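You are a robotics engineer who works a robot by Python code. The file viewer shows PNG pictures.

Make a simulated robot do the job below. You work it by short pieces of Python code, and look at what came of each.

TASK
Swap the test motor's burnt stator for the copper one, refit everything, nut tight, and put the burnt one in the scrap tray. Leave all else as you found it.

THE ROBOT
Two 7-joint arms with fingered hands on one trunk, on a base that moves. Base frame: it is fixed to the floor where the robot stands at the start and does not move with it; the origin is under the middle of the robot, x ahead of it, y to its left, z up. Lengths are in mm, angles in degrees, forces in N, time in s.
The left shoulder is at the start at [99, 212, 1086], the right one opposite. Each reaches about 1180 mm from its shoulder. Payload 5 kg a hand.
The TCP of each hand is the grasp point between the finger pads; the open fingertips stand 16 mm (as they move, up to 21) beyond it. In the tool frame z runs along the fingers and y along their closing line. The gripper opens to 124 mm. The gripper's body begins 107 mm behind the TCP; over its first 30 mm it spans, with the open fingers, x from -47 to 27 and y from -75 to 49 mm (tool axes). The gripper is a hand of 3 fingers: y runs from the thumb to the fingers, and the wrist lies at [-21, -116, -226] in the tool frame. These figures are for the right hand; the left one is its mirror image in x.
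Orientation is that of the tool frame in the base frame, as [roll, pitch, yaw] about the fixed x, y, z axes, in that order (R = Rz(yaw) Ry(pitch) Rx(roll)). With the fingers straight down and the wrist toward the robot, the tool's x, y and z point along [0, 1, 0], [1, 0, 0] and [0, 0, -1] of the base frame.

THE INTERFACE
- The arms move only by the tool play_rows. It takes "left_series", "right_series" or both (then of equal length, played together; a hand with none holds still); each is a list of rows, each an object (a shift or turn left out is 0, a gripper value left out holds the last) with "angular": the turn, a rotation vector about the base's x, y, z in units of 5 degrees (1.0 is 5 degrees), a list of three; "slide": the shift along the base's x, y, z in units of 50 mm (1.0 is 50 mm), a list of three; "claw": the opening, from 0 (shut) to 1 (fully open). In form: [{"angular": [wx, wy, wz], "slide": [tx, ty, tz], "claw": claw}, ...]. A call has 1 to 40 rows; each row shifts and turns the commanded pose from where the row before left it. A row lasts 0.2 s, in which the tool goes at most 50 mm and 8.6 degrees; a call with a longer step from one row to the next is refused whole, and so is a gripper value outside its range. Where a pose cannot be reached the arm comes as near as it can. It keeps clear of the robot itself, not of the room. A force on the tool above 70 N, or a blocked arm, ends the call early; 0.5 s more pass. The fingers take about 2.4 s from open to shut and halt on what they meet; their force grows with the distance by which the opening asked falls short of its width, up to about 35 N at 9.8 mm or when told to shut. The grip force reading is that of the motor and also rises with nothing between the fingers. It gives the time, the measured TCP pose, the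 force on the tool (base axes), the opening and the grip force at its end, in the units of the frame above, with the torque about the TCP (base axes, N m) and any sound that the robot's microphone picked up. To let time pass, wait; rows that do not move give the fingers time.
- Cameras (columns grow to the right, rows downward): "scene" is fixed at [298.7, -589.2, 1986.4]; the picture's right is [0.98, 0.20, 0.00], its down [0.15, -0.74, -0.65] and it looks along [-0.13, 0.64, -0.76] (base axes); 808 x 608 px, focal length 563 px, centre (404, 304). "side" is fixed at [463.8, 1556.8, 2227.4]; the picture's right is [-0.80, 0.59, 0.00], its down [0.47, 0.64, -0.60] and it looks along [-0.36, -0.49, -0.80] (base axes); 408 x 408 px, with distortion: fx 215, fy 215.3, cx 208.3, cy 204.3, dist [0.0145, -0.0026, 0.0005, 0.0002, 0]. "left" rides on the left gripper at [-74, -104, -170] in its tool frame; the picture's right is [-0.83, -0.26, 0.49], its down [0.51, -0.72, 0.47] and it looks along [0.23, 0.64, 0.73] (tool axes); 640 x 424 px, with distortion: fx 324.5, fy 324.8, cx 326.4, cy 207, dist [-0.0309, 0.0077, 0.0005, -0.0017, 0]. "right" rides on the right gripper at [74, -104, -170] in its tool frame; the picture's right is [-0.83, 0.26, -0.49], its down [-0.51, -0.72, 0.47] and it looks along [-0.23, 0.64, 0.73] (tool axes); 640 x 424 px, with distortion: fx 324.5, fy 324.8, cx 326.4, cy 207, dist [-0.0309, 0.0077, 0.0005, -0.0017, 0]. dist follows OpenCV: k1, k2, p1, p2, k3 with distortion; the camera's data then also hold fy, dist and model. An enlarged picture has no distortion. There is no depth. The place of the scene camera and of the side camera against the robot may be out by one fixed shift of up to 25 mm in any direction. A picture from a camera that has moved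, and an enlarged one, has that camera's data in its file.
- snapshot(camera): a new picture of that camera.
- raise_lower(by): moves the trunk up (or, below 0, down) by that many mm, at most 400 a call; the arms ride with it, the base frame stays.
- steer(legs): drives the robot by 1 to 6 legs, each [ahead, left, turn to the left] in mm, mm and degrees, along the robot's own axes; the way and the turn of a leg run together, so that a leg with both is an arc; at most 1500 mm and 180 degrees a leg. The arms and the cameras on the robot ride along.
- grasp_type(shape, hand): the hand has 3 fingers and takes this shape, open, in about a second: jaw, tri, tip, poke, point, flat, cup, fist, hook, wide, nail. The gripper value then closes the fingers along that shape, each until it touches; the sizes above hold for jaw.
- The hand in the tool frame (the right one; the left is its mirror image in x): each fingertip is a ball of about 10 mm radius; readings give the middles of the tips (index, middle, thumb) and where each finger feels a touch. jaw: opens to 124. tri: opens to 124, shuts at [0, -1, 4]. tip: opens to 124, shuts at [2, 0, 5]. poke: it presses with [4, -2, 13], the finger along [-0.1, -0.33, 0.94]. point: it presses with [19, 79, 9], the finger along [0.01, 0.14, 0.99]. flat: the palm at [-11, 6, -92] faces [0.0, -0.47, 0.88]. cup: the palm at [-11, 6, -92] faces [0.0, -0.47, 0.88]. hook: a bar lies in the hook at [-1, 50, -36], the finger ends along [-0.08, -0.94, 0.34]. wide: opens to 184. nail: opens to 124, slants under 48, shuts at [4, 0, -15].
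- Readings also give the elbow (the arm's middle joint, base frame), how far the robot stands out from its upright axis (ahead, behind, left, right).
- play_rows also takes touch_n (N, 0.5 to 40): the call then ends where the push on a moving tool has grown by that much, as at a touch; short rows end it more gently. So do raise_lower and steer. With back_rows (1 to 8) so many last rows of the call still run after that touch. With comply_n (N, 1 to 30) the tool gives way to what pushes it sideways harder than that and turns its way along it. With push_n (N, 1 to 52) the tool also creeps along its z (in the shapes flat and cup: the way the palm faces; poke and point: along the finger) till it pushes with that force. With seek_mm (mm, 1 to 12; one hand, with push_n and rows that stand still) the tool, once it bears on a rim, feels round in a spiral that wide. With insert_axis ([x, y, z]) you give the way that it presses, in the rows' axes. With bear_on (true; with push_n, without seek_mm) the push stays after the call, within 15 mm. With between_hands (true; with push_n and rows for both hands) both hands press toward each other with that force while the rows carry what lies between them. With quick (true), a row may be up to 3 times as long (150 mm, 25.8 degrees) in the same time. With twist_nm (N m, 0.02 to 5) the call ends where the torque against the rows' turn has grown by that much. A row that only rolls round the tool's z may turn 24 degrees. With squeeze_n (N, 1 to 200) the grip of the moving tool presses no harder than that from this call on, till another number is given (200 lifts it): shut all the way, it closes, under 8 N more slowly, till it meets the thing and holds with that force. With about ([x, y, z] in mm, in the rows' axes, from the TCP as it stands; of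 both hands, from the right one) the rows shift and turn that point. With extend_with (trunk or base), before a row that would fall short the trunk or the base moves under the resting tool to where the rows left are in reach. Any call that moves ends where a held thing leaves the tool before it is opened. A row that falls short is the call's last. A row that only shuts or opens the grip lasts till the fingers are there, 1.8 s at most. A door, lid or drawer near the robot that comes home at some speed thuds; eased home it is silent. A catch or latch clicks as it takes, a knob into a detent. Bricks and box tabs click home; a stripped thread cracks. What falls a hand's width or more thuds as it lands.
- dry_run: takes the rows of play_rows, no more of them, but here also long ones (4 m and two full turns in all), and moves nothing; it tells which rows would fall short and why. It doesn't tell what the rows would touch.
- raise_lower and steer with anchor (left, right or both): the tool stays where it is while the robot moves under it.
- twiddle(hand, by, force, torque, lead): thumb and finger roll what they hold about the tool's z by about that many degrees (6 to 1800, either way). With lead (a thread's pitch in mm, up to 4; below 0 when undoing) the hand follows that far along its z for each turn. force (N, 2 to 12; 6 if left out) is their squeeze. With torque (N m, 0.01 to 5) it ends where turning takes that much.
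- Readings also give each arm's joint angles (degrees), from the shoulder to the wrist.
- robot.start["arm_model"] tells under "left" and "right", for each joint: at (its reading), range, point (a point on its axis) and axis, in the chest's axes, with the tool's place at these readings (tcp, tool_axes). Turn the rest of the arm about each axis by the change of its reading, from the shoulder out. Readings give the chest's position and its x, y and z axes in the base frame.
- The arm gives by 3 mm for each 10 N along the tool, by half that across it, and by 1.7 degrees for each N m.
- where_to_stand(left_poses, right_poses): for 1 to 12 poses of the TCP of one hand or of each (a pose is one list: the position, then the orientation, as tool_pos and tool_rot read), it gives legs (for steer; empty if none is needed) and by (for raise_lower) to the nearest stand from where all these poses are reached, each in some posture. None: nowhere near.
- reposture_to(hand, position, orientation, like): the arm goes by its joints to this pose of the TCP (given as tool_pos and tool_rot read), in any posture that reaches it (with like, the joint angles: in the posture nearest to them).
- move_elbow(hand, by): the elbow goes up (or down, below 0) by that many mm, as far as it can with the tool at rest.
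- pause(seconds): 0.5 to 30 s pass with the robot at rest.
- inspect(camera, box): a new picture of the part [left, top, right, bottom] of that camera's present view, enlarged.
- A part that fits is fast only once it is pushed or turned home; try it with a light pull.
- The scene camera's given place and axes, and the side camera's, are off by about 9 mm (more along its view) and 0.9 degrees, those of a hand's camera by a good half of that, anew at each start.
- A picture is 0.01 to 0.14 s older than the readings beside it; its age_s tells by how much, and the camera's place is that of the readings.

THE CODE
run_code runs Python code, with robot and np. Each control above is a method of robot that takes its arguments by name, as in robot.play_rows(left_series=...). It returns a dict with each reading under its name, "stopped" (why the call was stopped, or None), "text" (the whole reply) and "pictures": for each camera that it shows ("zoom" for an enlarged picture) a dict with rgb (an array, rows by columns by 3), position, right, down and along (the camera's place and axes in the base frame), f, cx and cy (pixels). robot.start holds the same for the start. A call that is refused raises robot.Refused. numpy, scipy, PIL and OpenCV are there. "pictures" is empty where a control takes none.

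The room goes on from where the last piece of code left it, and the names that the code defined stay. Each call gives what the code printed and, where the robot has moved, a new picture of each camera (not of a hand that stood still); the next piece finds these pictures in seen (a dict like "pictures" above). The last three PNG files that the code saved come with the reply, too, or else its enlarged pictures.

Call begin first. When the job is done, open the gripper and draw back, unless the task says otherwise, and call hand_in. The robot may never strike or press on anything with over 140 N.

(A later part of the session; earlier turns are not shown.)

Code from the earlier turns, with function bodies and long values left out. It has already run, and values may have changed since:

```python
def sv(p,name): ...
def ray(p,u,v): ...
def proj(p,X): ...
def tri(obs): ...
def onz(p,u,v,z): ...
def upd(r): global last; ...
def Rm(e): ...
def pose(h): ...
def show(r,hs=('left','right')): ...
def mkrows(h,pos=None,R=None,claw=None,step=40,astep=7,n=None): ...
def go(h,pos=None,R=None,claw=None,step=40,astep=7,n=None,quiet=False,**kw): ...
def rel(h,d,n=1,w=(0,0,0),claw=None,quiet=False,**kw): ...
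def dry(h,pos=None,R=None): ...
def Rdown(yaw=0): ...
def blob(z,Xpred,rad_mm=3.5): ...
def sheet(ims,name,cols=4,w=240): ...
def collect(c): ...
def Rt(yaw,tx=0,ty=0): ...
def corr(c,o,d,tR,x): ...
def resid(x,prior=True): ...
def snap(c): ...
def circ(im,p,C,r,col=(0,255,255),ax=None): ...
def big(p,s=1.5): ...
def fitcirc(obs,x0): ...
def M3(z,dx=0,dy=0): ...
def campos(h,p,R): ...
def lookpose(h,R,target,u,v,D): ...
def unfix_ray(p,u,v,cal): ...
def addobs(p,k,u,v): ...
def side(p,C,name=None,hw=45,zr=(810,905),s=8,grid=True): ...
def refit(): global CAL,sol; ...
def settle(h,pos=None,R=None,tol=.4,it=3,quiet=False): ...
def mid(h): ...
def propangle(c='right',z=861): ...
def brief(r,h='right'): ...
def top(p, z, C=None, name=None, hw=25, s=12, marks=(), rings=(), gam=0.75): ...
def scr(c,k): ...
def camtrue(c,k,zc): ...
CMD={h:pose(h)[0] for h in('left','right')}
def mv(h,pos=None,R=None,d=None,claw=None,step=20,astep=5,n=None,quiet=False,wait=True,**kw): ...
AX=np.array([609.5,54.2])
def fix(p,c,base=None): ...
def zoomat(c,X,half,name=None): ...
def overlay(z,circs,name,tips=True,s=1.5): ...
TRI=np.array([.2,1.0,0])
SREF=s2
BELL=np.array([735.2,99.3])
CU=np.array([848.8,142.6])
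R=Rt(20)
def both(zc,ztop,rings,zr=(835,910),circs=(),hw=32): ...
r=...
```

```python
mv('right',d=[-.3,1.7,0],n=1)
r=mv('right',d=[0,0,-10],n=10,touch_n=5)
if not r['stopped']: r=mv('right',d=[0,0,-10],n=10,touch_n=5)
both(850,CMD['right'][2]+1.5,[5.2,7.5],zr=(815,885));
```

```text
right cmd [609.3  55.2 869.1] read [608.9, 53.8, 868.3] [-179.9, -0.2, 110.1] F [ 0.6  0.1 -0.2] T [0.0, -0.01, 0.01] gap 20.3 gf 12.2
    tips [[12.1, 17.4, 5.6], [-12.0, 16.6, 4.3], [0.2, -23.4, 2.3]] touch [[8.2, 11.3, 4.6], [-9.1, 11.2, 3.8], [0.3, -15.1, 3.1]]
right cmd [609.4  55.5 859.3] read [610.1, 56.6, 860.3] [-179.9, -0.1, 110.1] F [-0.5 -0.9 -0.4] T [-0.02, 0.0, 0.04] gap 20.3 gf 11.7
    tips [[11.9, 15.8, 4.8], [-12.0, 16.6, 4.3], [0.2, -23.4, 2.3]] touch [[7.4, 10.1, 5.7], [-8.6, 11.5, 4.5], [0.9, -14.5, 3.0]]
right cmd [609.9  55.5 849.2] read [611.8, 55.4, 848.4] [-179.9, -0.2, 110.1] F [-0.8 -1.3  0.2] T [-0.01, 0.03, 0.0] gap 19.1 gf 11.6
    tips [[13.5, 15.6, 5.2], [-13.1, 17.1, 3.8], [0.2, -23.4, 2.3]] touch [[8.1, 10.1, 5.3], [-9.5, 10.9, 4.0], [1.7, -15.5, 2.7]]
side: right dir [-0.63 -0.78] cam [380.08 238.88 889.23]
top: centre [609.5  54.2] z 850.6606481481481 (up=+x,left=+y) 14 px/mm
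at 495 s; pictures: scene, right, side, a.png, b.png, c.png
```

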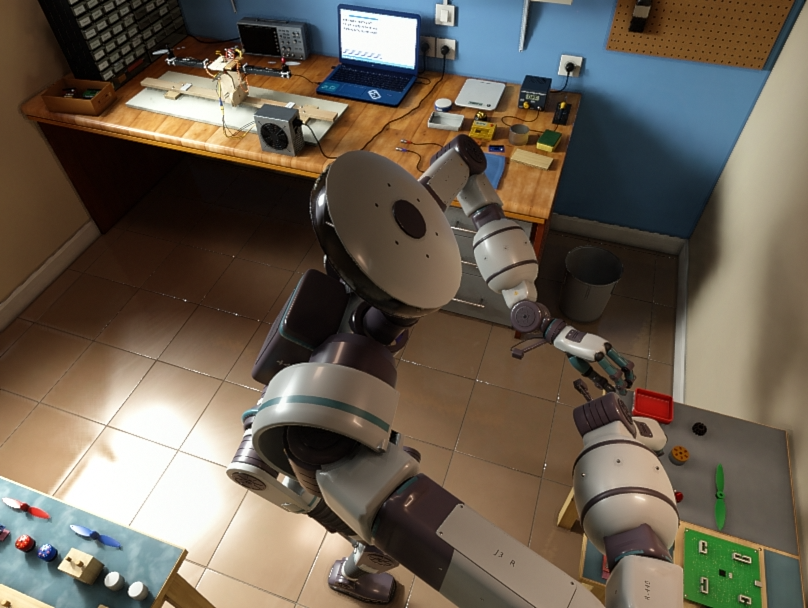

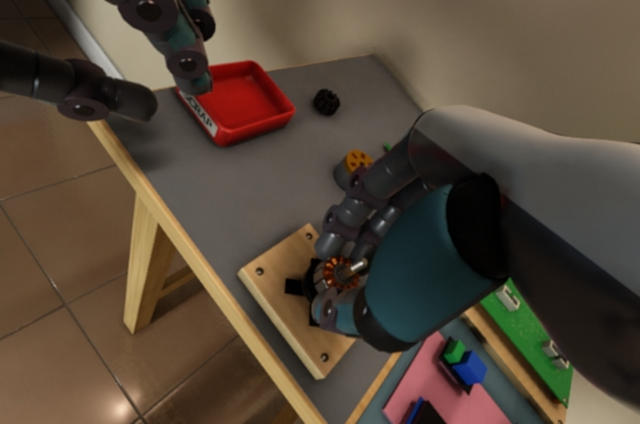

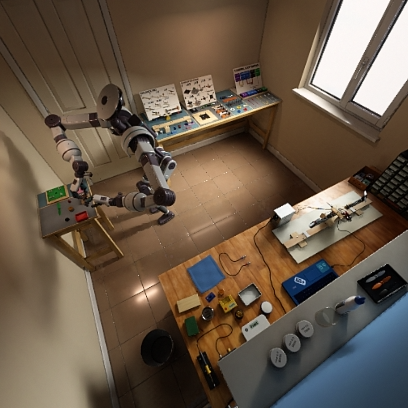

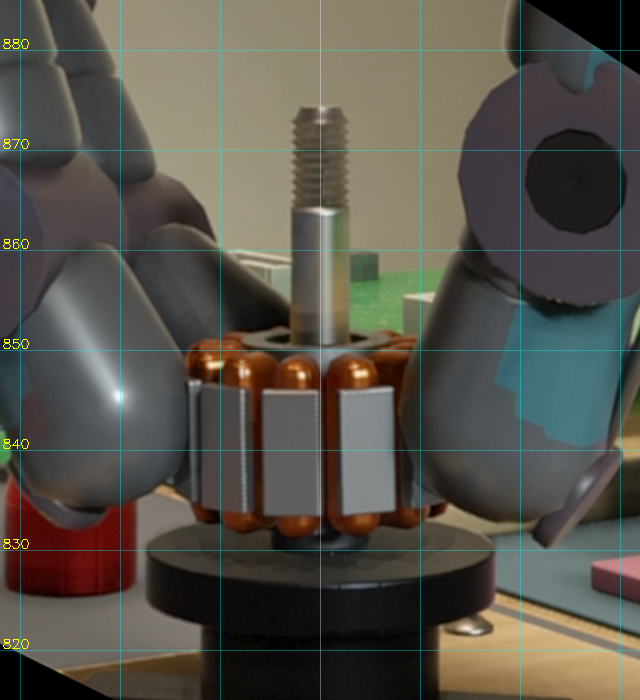

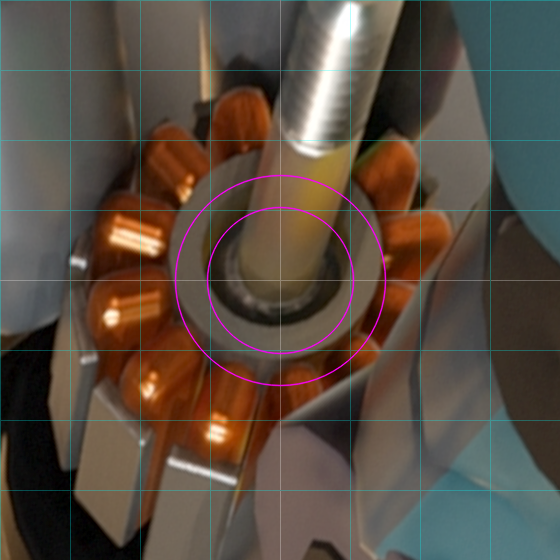

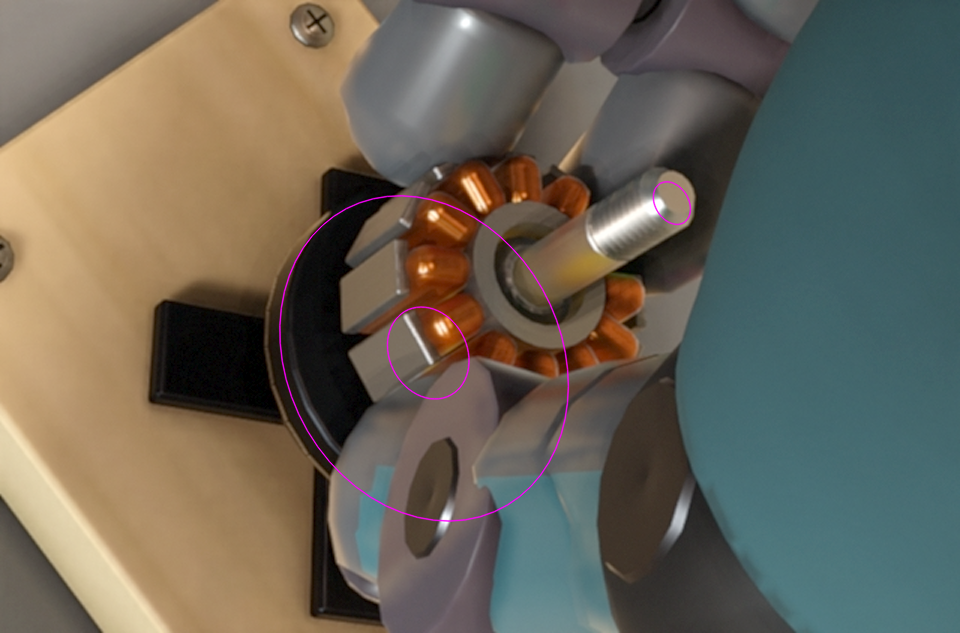

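```python
r=mv('right',d=[-.2,-.3,-6],n=10,touch_n=6)
mv('right',n=3,claw=0.24,quiet=True)
mv('right',n=2,claw=0.36)
mv('right',d=[0,0,60],step=10)
s2=zoomat('left',M3(848),45)
sheet([side(SREF,AX,hw=24,zr=(815,880),s=10),side(s2,AX,hw=24,zr=(815,880),s=10)],'a.png',2,480)
```

```text
right cmd [609.5  55.2 843.2] read [609.0, 55.4, 845.0] [179.9, -0.2, 110.1] F [ 0.2 -0.2  4.5] T [0.04, 0.0, 0.01] gap 19.0 gf 11.6
    tips [[13.5, 15.6, 5.2], [-13.1, 17.1, 3.8], [0.2, -23.4, 2.3]] touch [[9.4, 10.6, 5.7], [-9.6, 9.9, 3.9], [0.8, -15.1, 3.5]]
right cmd [609.3  55.3 843.9] read [608.9, 55.3, 845.3] [-180.0, -0.2, 110.1] F [-0.   0.2  0.1] T [0.02, 0.03, -0.04] gap 43.7 gf 0.0
right cmd [609.5  55.7 903.6] read [610.3, 57.8, 902.4] [-180.0, -0.2, 110.1] F [ 0.3  0.  -0.6] T [-0.01, 0.03, 0.02] gap 43.7 gf 0.1
at 504 s; pictures: scene, right, side, a.png
```

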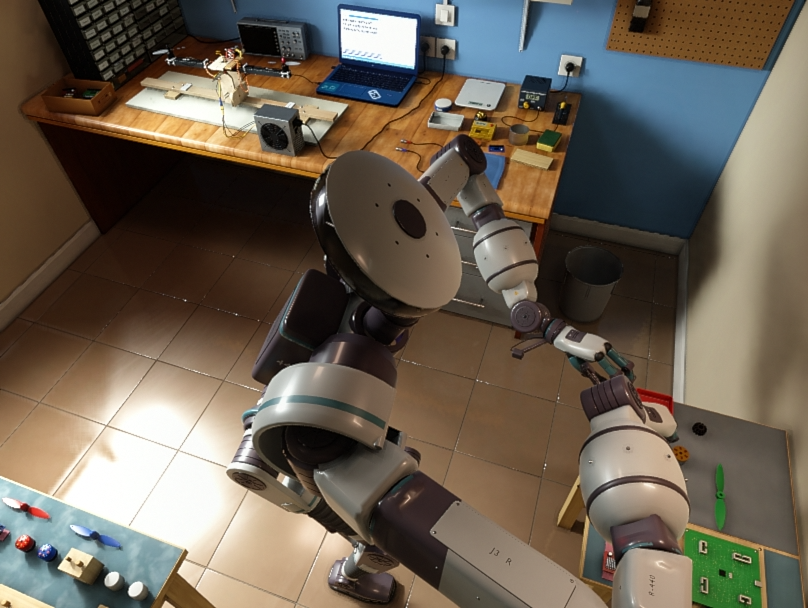

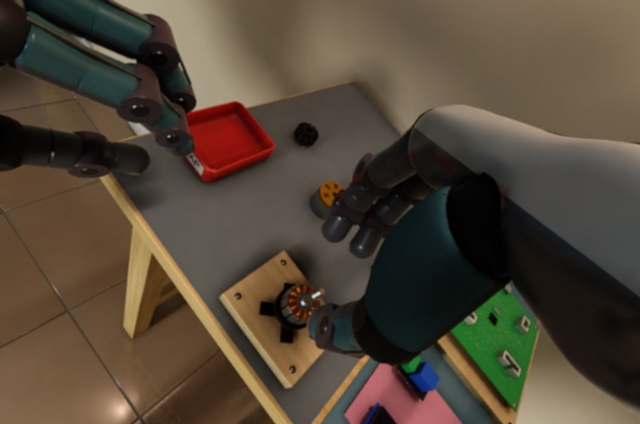

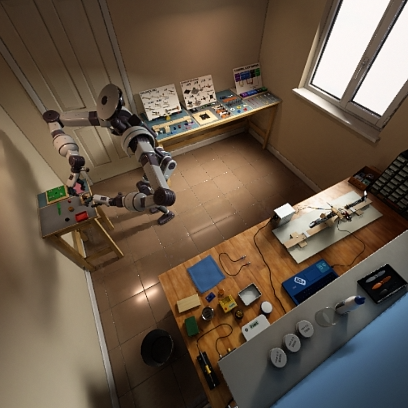

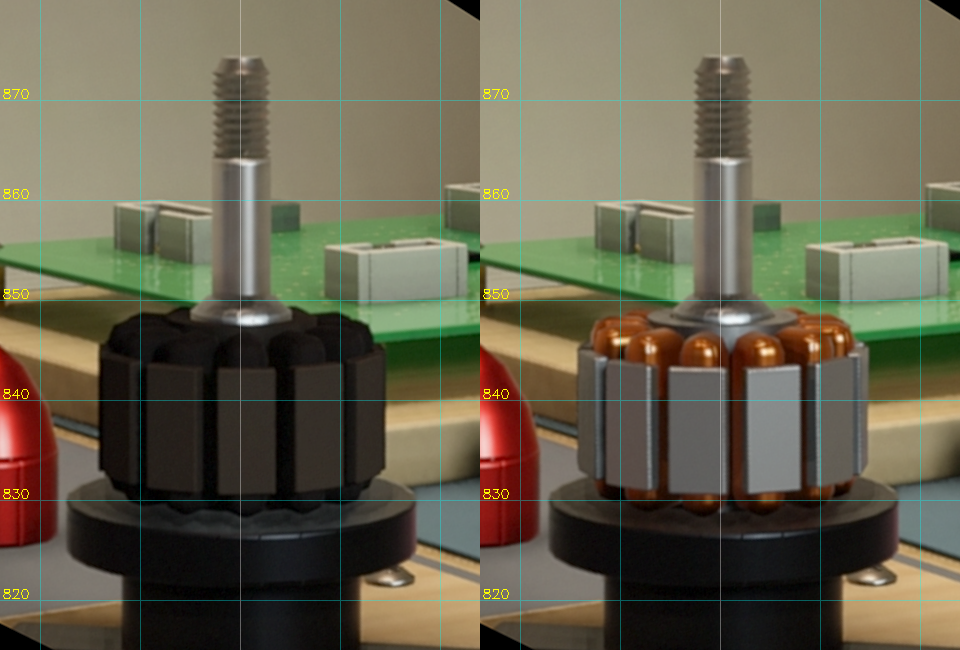

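```python
R=Rt(20)
mv('right',np.r_[BELL,903]-R.apply(TRI),R,step=20,claw=0.44)
mv('right',np.r_[BELL,845]-R.apply(TRI),step=12)
z=zoomat('right',np.r_[BELL,826],45);top(z,826.5,BELL,'a.png',rings=[17.75,3.2],hw=25,s=10)
mv('right',np.r_[BELL,820.5]-R.apply(TRI),step=5,touch_n=3)
mv('right',n=9,claw=0.0,squeeze_n=15)
mv('right',d=[0,0,20],n=5)
mv('right',d=[0,0,70],step=15)
mv('right',M3(910)-R.apply([.7,1.0,0]),step=18)
mv('right',M3(899)-R.apply([.7,1.0,0]),step=5)
both(880,CMD['right'][2]+7,[3.2,17.75],zr=(840,915));
```

```text
right cmd [736.1  99.3 902.7] read [737.8, 99.9, 902.4] [-179.9, 0.4, 109.6] F [0.  0.  0.4] T [-0.02, 0.02, -0.02] gap 53.2 gf 0.0
right cmd [734.3  98.4 845.1] read [734.2, 97.8, 845.3] [-179.9, 0.1, 109.8] F [ 0.2 -0.2  0.3] T [0.0, -0.01, -0.01] gap 53.2 gf 0.1
top: centre [735.2  99.3] z 826.5 (up=+x,left=+y) 10 px/mm
right cmd [734.   98.6 820.4] read [732.9, 98.2, 820.2] [-179.9, 0.1, 109.8] F [ 0.1 -0.1  0.1] T [-0.01, -0.02, 0.0] gap 53.2 gf 0.2
right cmd [733.8  98.5 820.4] read [733.0, 98.1, 820.2] [-179.9, 0.1, 109.8] F [ 0.   0.2 -0.1] T [-0.03, 0.0, 0.0] gap 26.8 gf 10.7
    tips [[12.6, 21.7, 4.7], [-12.5, 20.8, 4.1], [-0.2, -24.4, 3.0]] touch [[9.0, 14.8, 4.6], [-7.8, 15.0, 3.8], [-0.3, -16.8, 2.7]]
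right cmd [733.7  98.6 840.5] read [733.5, 98.7, 840.9] [-179.9, 0.1, 109.8] F [ 0.2 -0.4 -0.3] T [-0.05, 0.04, 0.0] gap 26.5 gf 11.2
    tips [[12.6, 21.7, 4.7], [-12.5, 20.8, 4.1], [-0.2, -24.4, 3.0]] touch [[9.0, 14.6, 5.5], [-8.4, 14.8, 4.3], [-0.2, -16.4, 3.0]]
right cmd [733.3  99.1 910.1] read [732.9, 99.7, 909.8] [-179.9, 0.1, 109.8] F [-0.1 -0.2 -0.3] T [0.01, 0.0, -0.01] gap 25.5 gf 12.5
    tips [[11.8, 22.0, 4.8], [-12.5, 20.8, 4.1], [0.1, -24.9, 3.8]] touch [[9.4, 16.3, 4.2], [-8.3, 15.1, 4.5], [0.8, -17.4, 4.0]]
right cmd [607.6  54.2 910.4] read [606.5, 55.1, 910.7] [-179.9, 0.1, 109.8] F [-0.2  0.  -0.2] T [-0.01, -0.03, 0.0] gap 24.9 gf 13.1
    tips [[11.8, 22.0, 4.8], [-12.5, 20.8, 4.1], [-0.2, -24.5, 4.2]] touch [[8.3, 15.5, 5.0], [-8.4, 15.0, 5.3], [-0.9, -18.2, 4.1]]
right cmd [608.8  53.6 898.2] read [608.9, 54.3, 896.6] [-179.9, 0.1, 109.8] F [-0.2 -0.2 -0.3] T [-0.02, 0.02, 0.01] gap 24.9 gf 13.1
    tips [[11.8, 22.0, 4.8], [-12.5, 20.8, 4.1], [-0.2, -24.5, 4.2]] touch [[8.9, 16.0, 4.8], [-8.0, 15.4, 5.1], [0.2, -17.2, 4.2]]
side: right dir [-0.63 -0.78] cam [380.14 238.91 889.53]
top: centre [609.5  54.2] z 905.2 (up=+x,left=+y) 14 px/mm
at 522 s; pictures: scene, right, side, a.png, b.png, c.png
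```

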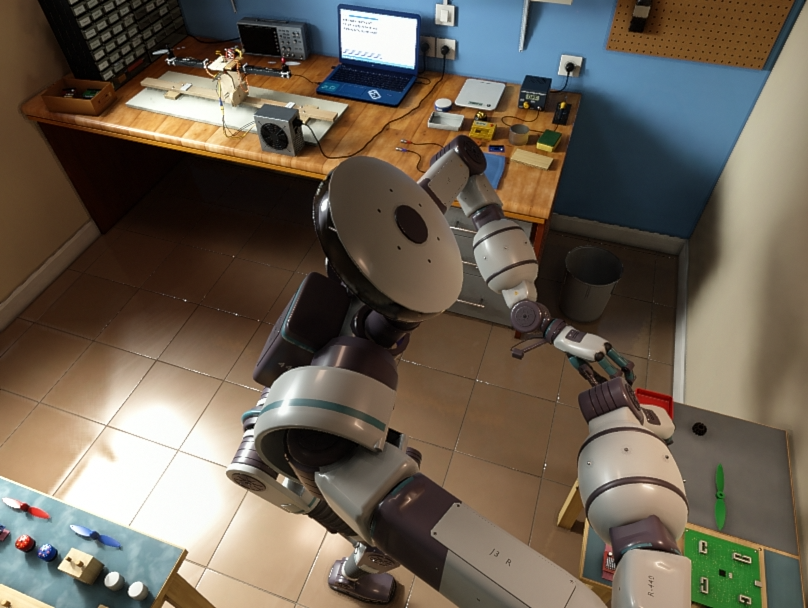

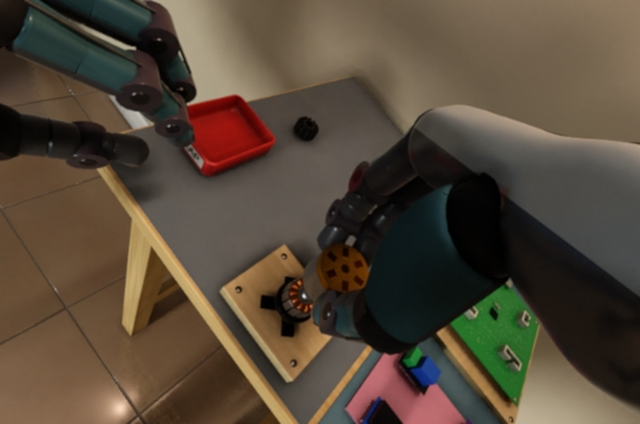

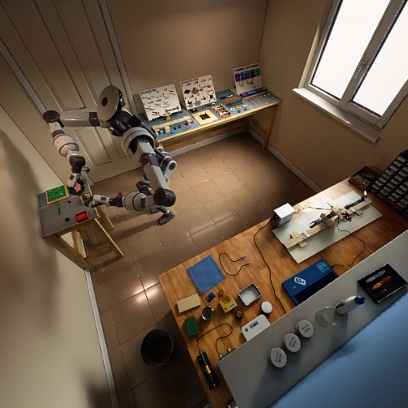

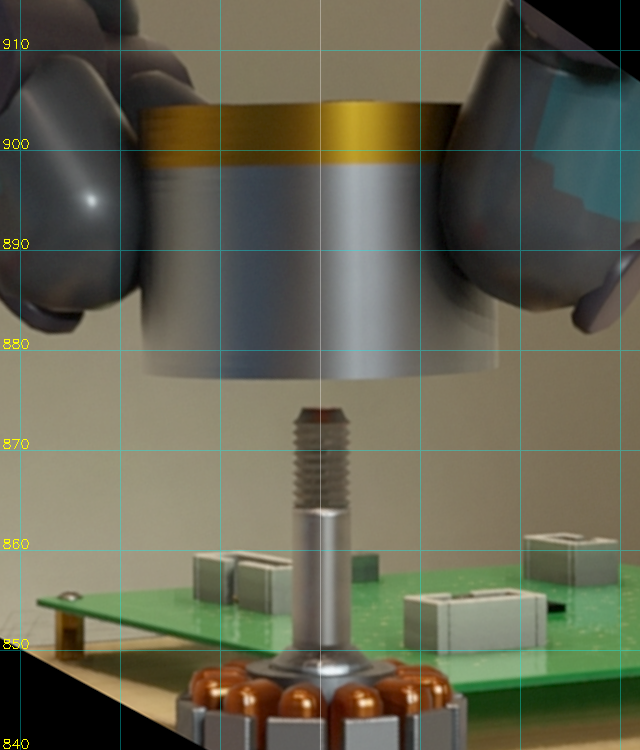

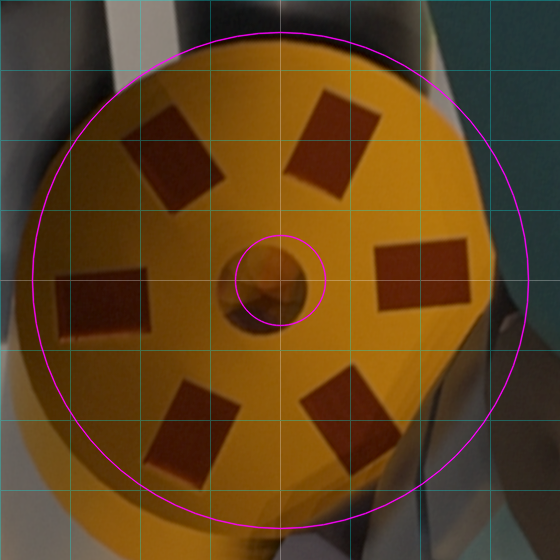

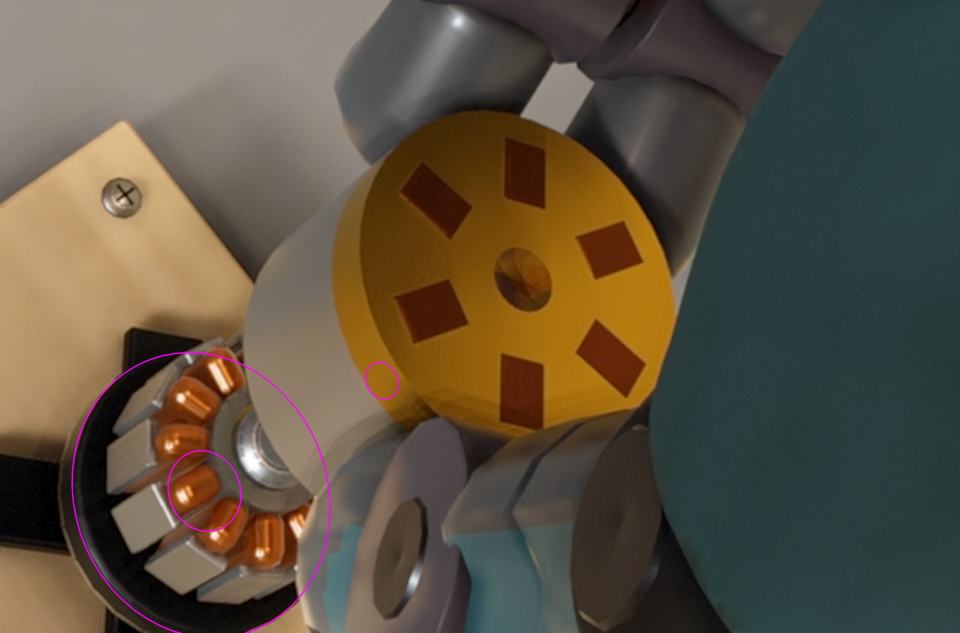

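```python
z=zoomat('right',M3(880),60)
sheet([top(z,904.0,AX,rings=[3.2],hw=12,s=20),top(z,847.7,AX,rings=[5.0,7.5],hw=12,s=20)],'a.png',2,480);print(z['position'])
```

```text
[ 482.69   90.77 1067.38]
at 522 s; pictures: a.png
```

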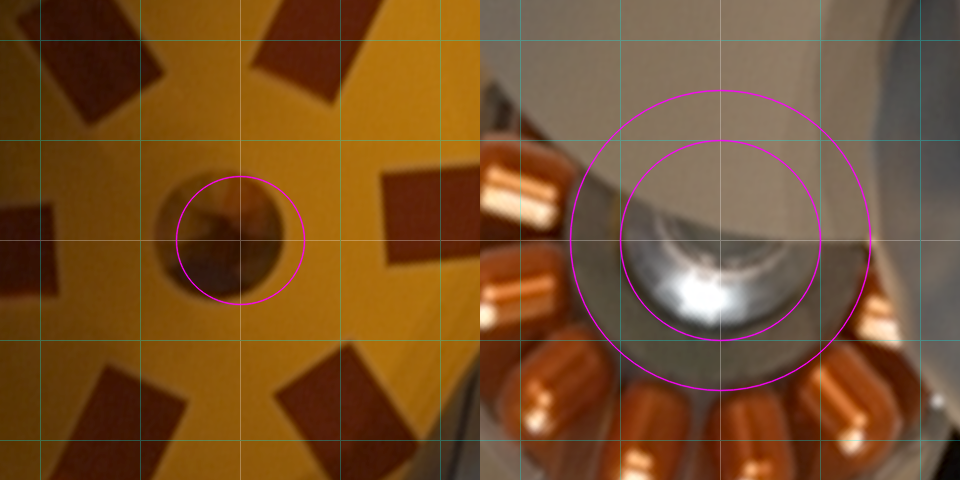

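```python
r=mv('right',d=[.2,-.6,-20],n=10,touch_n=3)
s2=zoomat('left',M3(865),48);i0=side(s2,AX,hw=30,zr=(825,895),s=8)
if not r['stopped']: r=mv('right',d=[0,0,-12],n=12,touch_n=4)
s2=zoomat('left',M3(865),48);i1=side(s2,AX,hw=30,zr=(825,895),s=8)
sheet([i0,i1],'a.png',2,480)
z=zoomat('right',CMD['right']+[0,0,5],40,'b.png')
```

```text
right cmd [609.   52.8 878.4] read [608.9, 52.4, 878.8] [-179.9, 0.1, 109.8] F [ 0.2  0.2 -0.3] T [0.01, 0.0, -0.03] gap 24.9 gf 12.6
    tips [[11.8, 22.0, 4.8], [-12.5, 20.8, 4.1], [-0.2, -24.5, 4.2]] touch [[8.5, 16.9, 5.5], [-7.5, 15.2, 4.8], [0.2, -17.0, 4.5]]
right cmd [608.7  51.5 874.3] read [608.7, 51.5, 874.3] [-179.9, 0.1, 109.8] F [ 0.  -0.1  0.4] T [-0.02, -0.03, -0.02] gap 26.1 gf 14.8
   STOP stopped in row 9 (right hand): the force on the tool changed by as much as was asked; the commanded pose now lies on the row's line, as far along as the tool got
    tips [[13.3, 21.6, 5.4], [-12.7, 21.7, 4.9], [1.0, -23.2, 2.4]] touch [[9.6, 16.3, 4.9], [-9.1, 14.8, 4.2], [-0.5, -16.1, 3.4]]
at 528 s; pictures: scene, right, side, a.png, b.png
```

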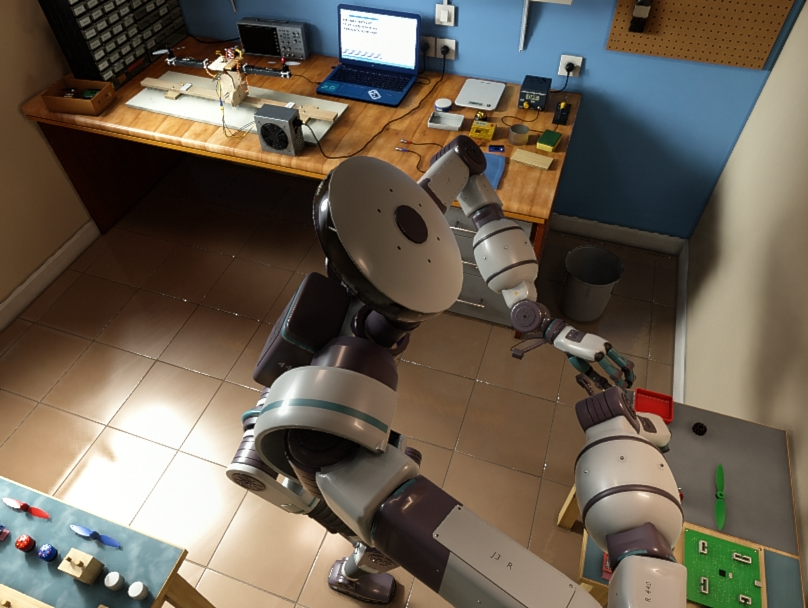

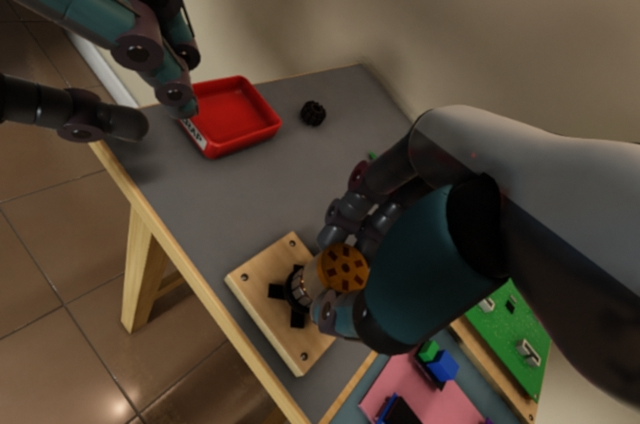

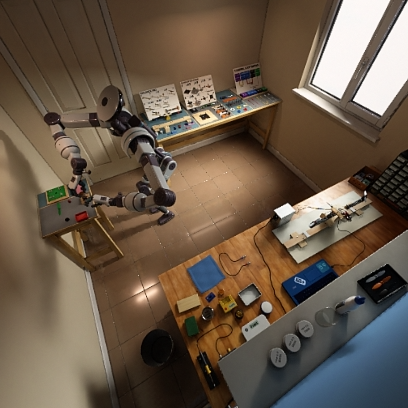

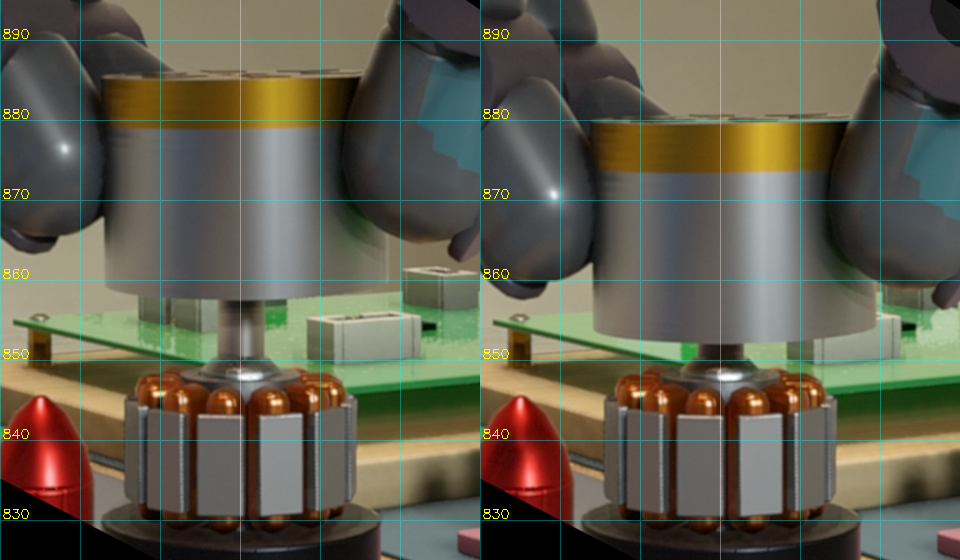

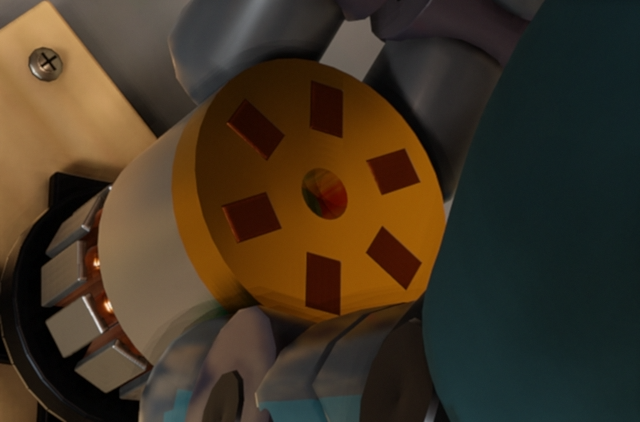

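```python
r=mv('right',d=[0.5,1.5,1.5],n=2)
def bellcheck(ztop):
    s2=zoomat('left',M3(865),48);side(s2,AX,'a.png',hw=28,zr=(828,892),s=12)
    z=zoomat('right',M3(865),55)
    sheet([top(z,ztop,AX,rings=[3.2],hw=20,s=12),top(z,829.7,AX,rings=[17.3],hw=20,s=12,gam=.5)],'b.png',2,480)
    return z
z=bellcheck(CMD['right'][2]+6)
print(scr('right',1))
```

```text
right cmd [609.9  53.2 876.2] read [610.6, 53.5, 876.6] [-179.9, 0.1, 109.8] F [ 0.4  0.3 -0.4] T [-0.01, -0.01, 0.01] gap 26.1 gf 14.9
    tips [[13.3, 21.6, 5.4], [-12.7, 21.7, 4.9], [1.0, -23.2, 2.4]] touch [[10.0, 15.3, 4.6], [-9.9, 14.8, 3.7], [0.0, -15.8, 3.7]]
side: right dir [-0.63 -0.78] cam [380.14 238.91 889.53]
[1.63 0.8 ]
at 529 s; pictures: scene, side, a.png, b.png
```

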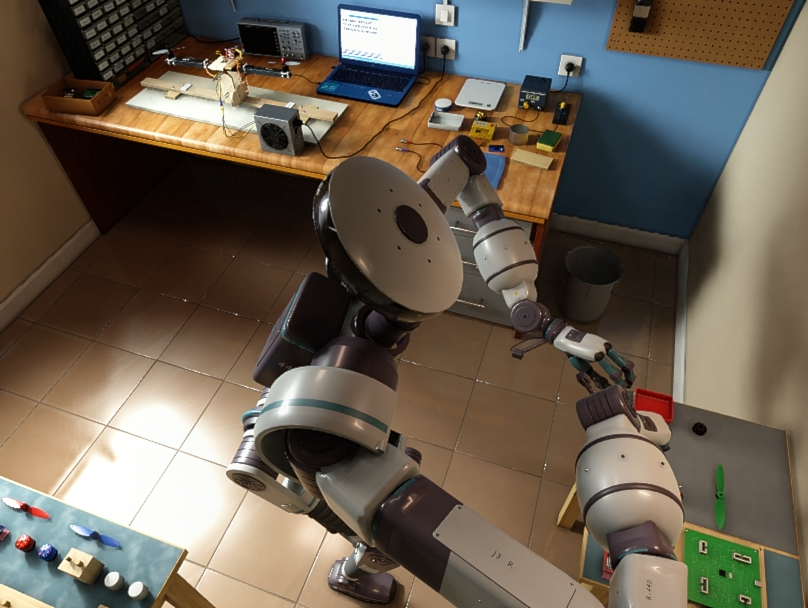

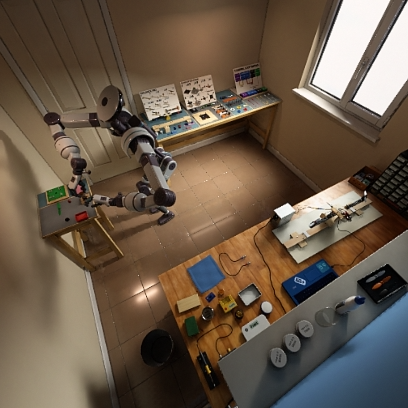

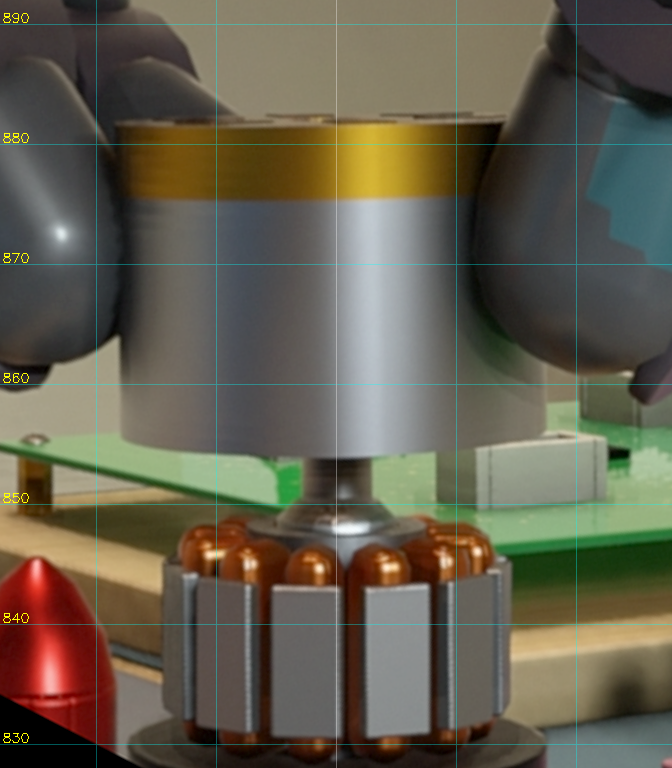

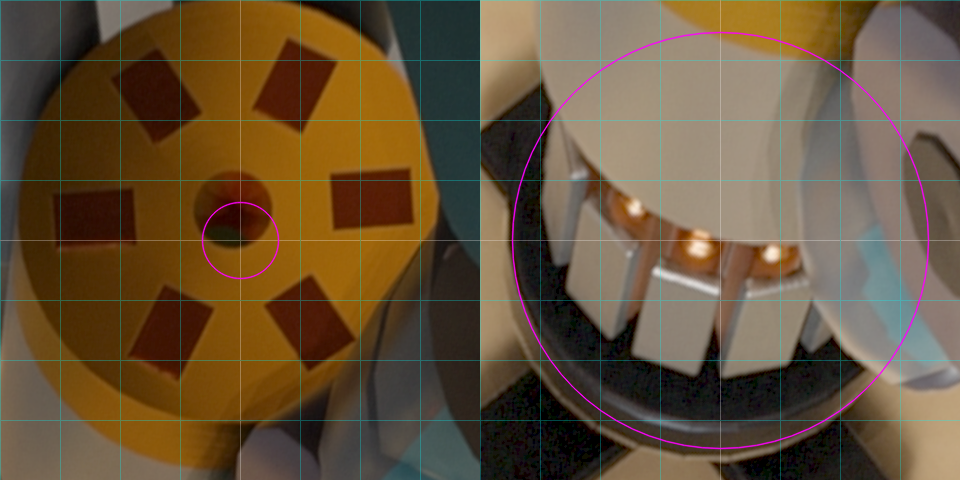

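```python
r=mv('right',d=[-1.0,0,0],n=1)
r=mv('right',d=[0,0,-9],n=12,touch_n=4)
z=bellcheck(CMD['right'][2]+6)
```

```text
right cmd [608.8  53.4 875.6] read [608.6, 53.8, 874.5] [-179.9, 0.1, 109.8] F [ 0.4  0.1 -0.2] T [0.01, 0.0, -0.02] gap 24.8 gf 15.0
    tips [[13.3, 21.6, 5.4], [-13.0, 20.8, 5.4], [0.2, -23.8, 2.9]] touch [[9.3, 15.6, 4.9], [-8.6, 14.0, 4.6], [-0.2, -15.9, 3.7]]
right cmd [609.   53.6 866. ] read [609.4, 54.0, 864.0] [-179.9, 0.1, 109.8] F [-0.  -0.1 -0.3] T [-0.03, 0.0, -0.02] gap 24.8 gf 14.9
    tips [[13.3, 21.6, 5.4], [-13.0, 20.8, 5.4], [0.4, -25.1, 4.1]] touch [[8.4, 15.7, 5.1], [-9.8, 14.5, 4.5], [0.6, -16.5, 3.8]]
side: right dir [-0.63 -0.78] cam [380.14 238.91 889.53]
at 534 s; pictures: scene, right, side, a.png, b.png
```

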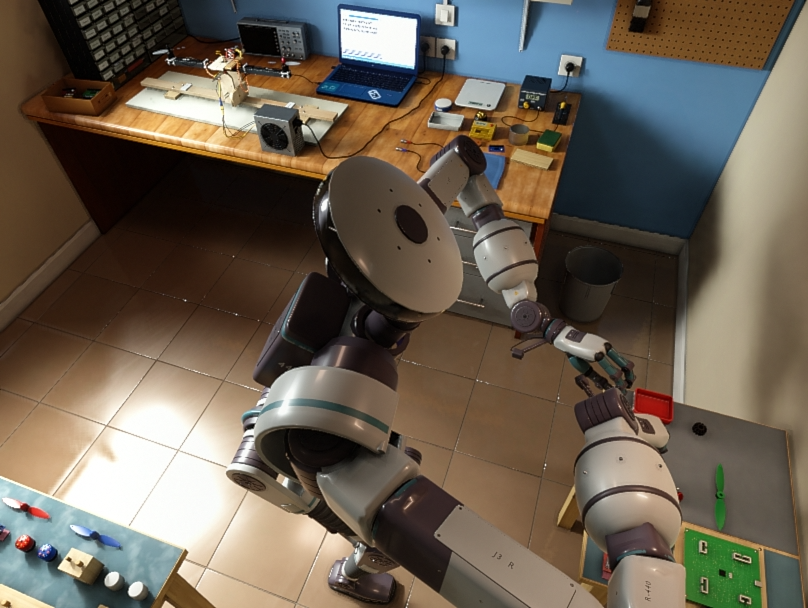

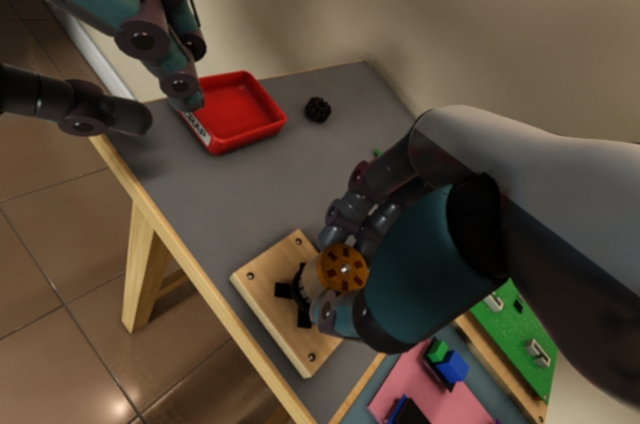

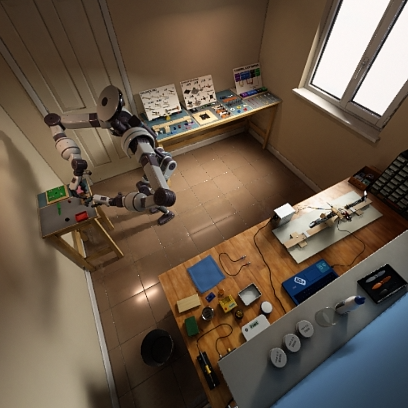

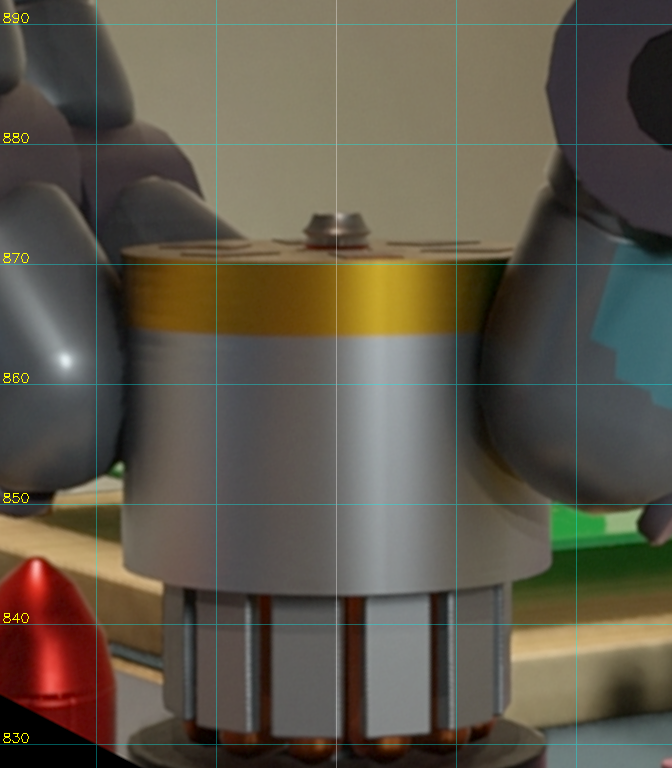

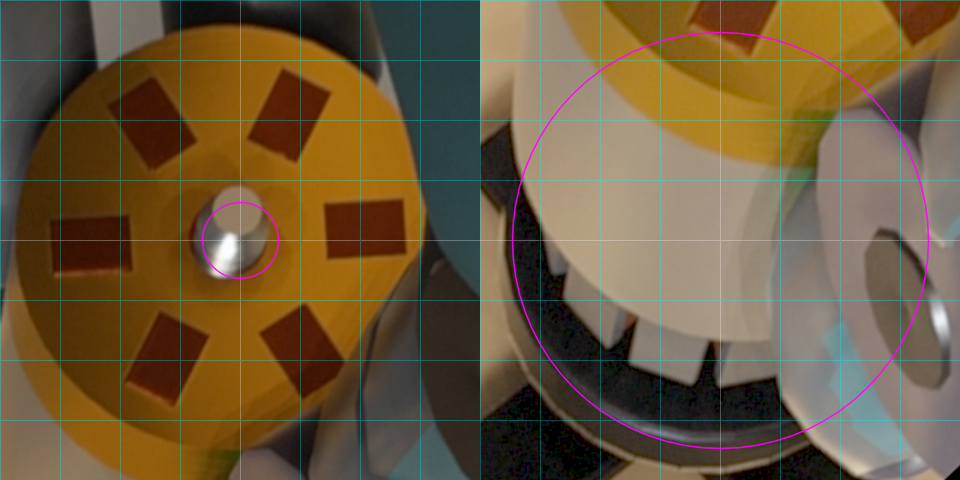

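```python
r=mv('right',d=[0,0,-13],n=10,touch_n=5)
if not r['stopped']: r=mv('right',d=[0,0,-5],n=10,touch_n=5)
s2=zoomat('left',M3(850),48);i0=side(s2,AX,hw=30,zr=(815,885),s=8)
print(CMD['right'])
if CMD['right'][2]<852:
    mv('right',n=3,claw=0.30,quiet=True)
    mv('right',n=2,claw=0.42)
    mv('right',d=[0,0,60],step=10)
s2=zoomat('left',M3(850),48);i1=side(s2,AX,hw=30,zr=(815,885),s=8)
sheet([i0,i1],'a.png',2,480)
```

```text
right cmd [609.   53.7 852.5] read [609.4, 54.2, 850.8] [-179.9, 0.1, 109.8] F [ 0.1 -0.3 -0.6] T [0.03, 0.02, 0.02] gap 24.7 gf 15.0
    tips [[13.3, 21.6, 5.4], [-13.0, 20.8, 5.4], [0.8, -23.8, 3.0]] touch [[8.7, 16.2, 4.8], [-8.7, 15.7, 4.7], [-0.6, -16.2, 4.3]]
right cmd [609.2  53.3 850. ] read [609.2, 53.3, 850.0] [-179.9, 0.1, 109.8] F [ 0.5 -0.1  1.3] T [0.0, -0.03, 0.01] gap 24.7 gf 14.8
   STOP stopped in row 10 (right hand): the force on the tool changed by as much as was asked; the commanded pose now lies on the row's line, as far along as the tool got
    tips [[13.3, 21.6, 5.4], [-13.0, 20.8, 5.4], [0.1, -25.0, 3.6]] touch [[9.8, 16.0, 4.6], [-8.8, 14.9, 5.5], [0.1, -16.9, 3.7]]
[609.2  53.3 850. ]
right cmd [609.2  53.3 849.7] read [609.2, 53.3, 849.6] [-179.9, 0.1, 109.8] F [-0.  0.  0.] T [0.02, 0.01, -0.01] gap 49.3 gf 0.0
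right cmd [609.2  53.5 909.7] read [609.2, 54.1, 909.6] [-179.9, 0.1, 109.8] F [0.1 0.2 0.1] T [-0.05, 0.0, 0.01] gap 49.3 gf 0.1
at 545 s; pictures: scene, right, side, a.png
```

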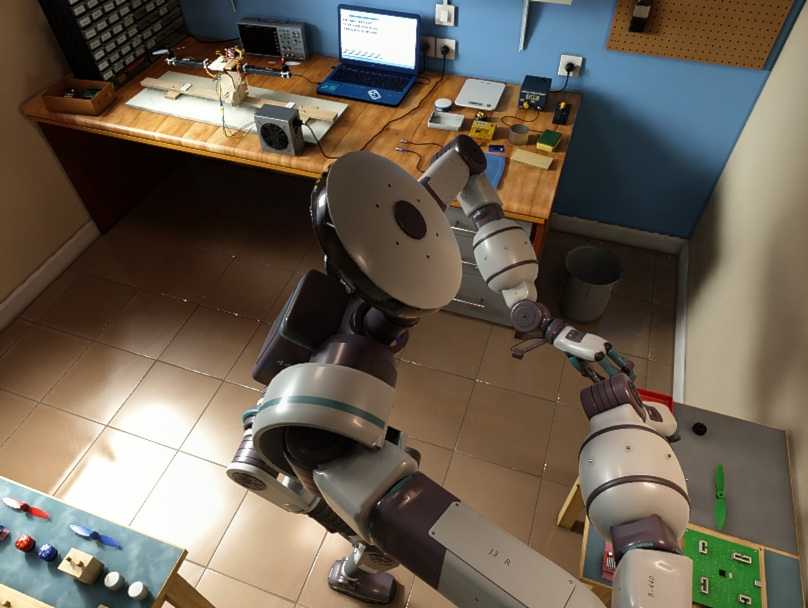

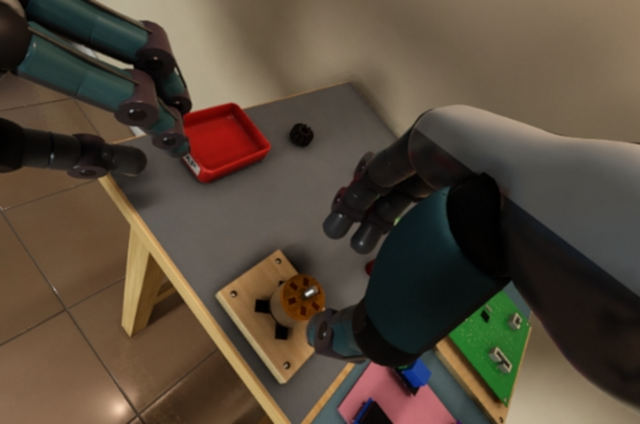

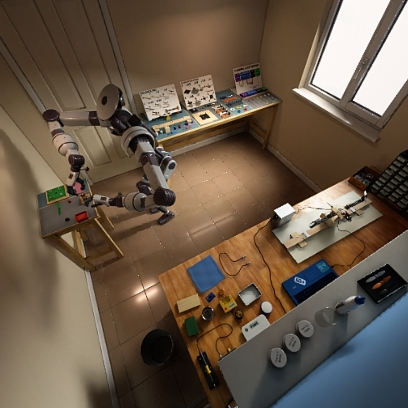

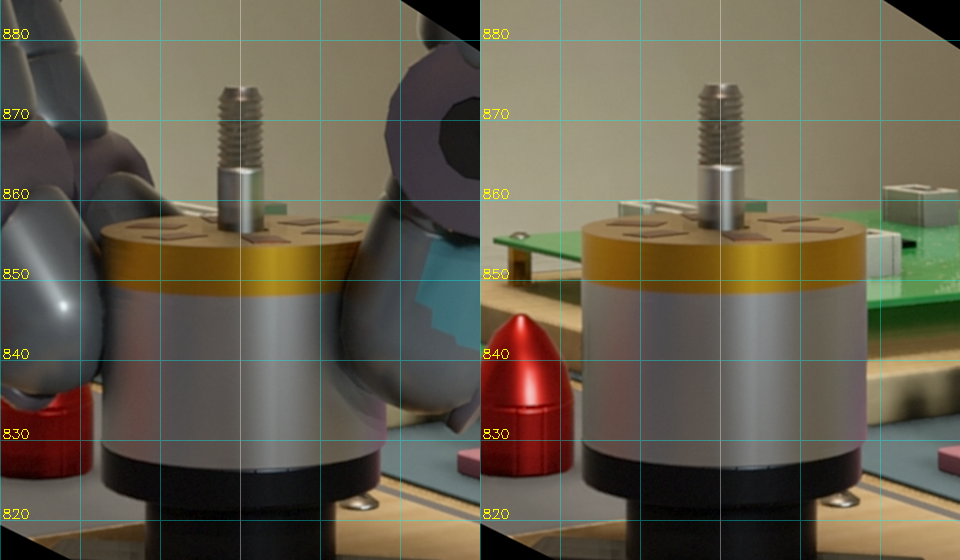

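```python
mv('right',[760,35,912],Rt(0),step=25)
r=upd(robot.grasp_type(shape='nail',hand='right'))
mv('right',[812,25,870],Rt(-4),step=15,claw=0.21)
mv('right',n=3,claw=0.21)
z=zoomat('right',[815,28,808],80)
top(z,809.3,[815,28],'a.png',hw=85,s=4)
z=zoomat('right',[815,28,808],36)
top(z,809.3,[815,28],'b.png',hw=15,s=16,rings=[8,3.2]);
```

```text
right cmd [760.5  35.9 911.7] read [761.0, 36.8, 911.4] [-179.9, -0.2, 90.4] F [-0.   0.1  0.1] T [-0.01, 0.0, 0.02] gap 49.8 gf 0.0
right cmd [811.3  25.5 870.6] read [810.6, 26.0, 871.2] [179.7, 0.2, 85.9] F [ 0.  -0.   0.2] T [0.01, -0.03, 0.02] gap 26.1 gf 0.0
right cmd [811.1  25.7 870.8] read [810.6, 26.0, 871.2] [179.7, 0.2, 85.9] F [-0.   0.1  0.7] T [-0.01, 0.0, 0.01] gap 27.3 gf 0.1
top: centre [815.  28.] z 809.3 (up=+x,left=+y) 4 px/mm
top: centre [815.  28.] z 809.3 (up=+x,left=+y) 16 px/mm
at 552 s; pictures: scene, right, side, a.png, b.png
```

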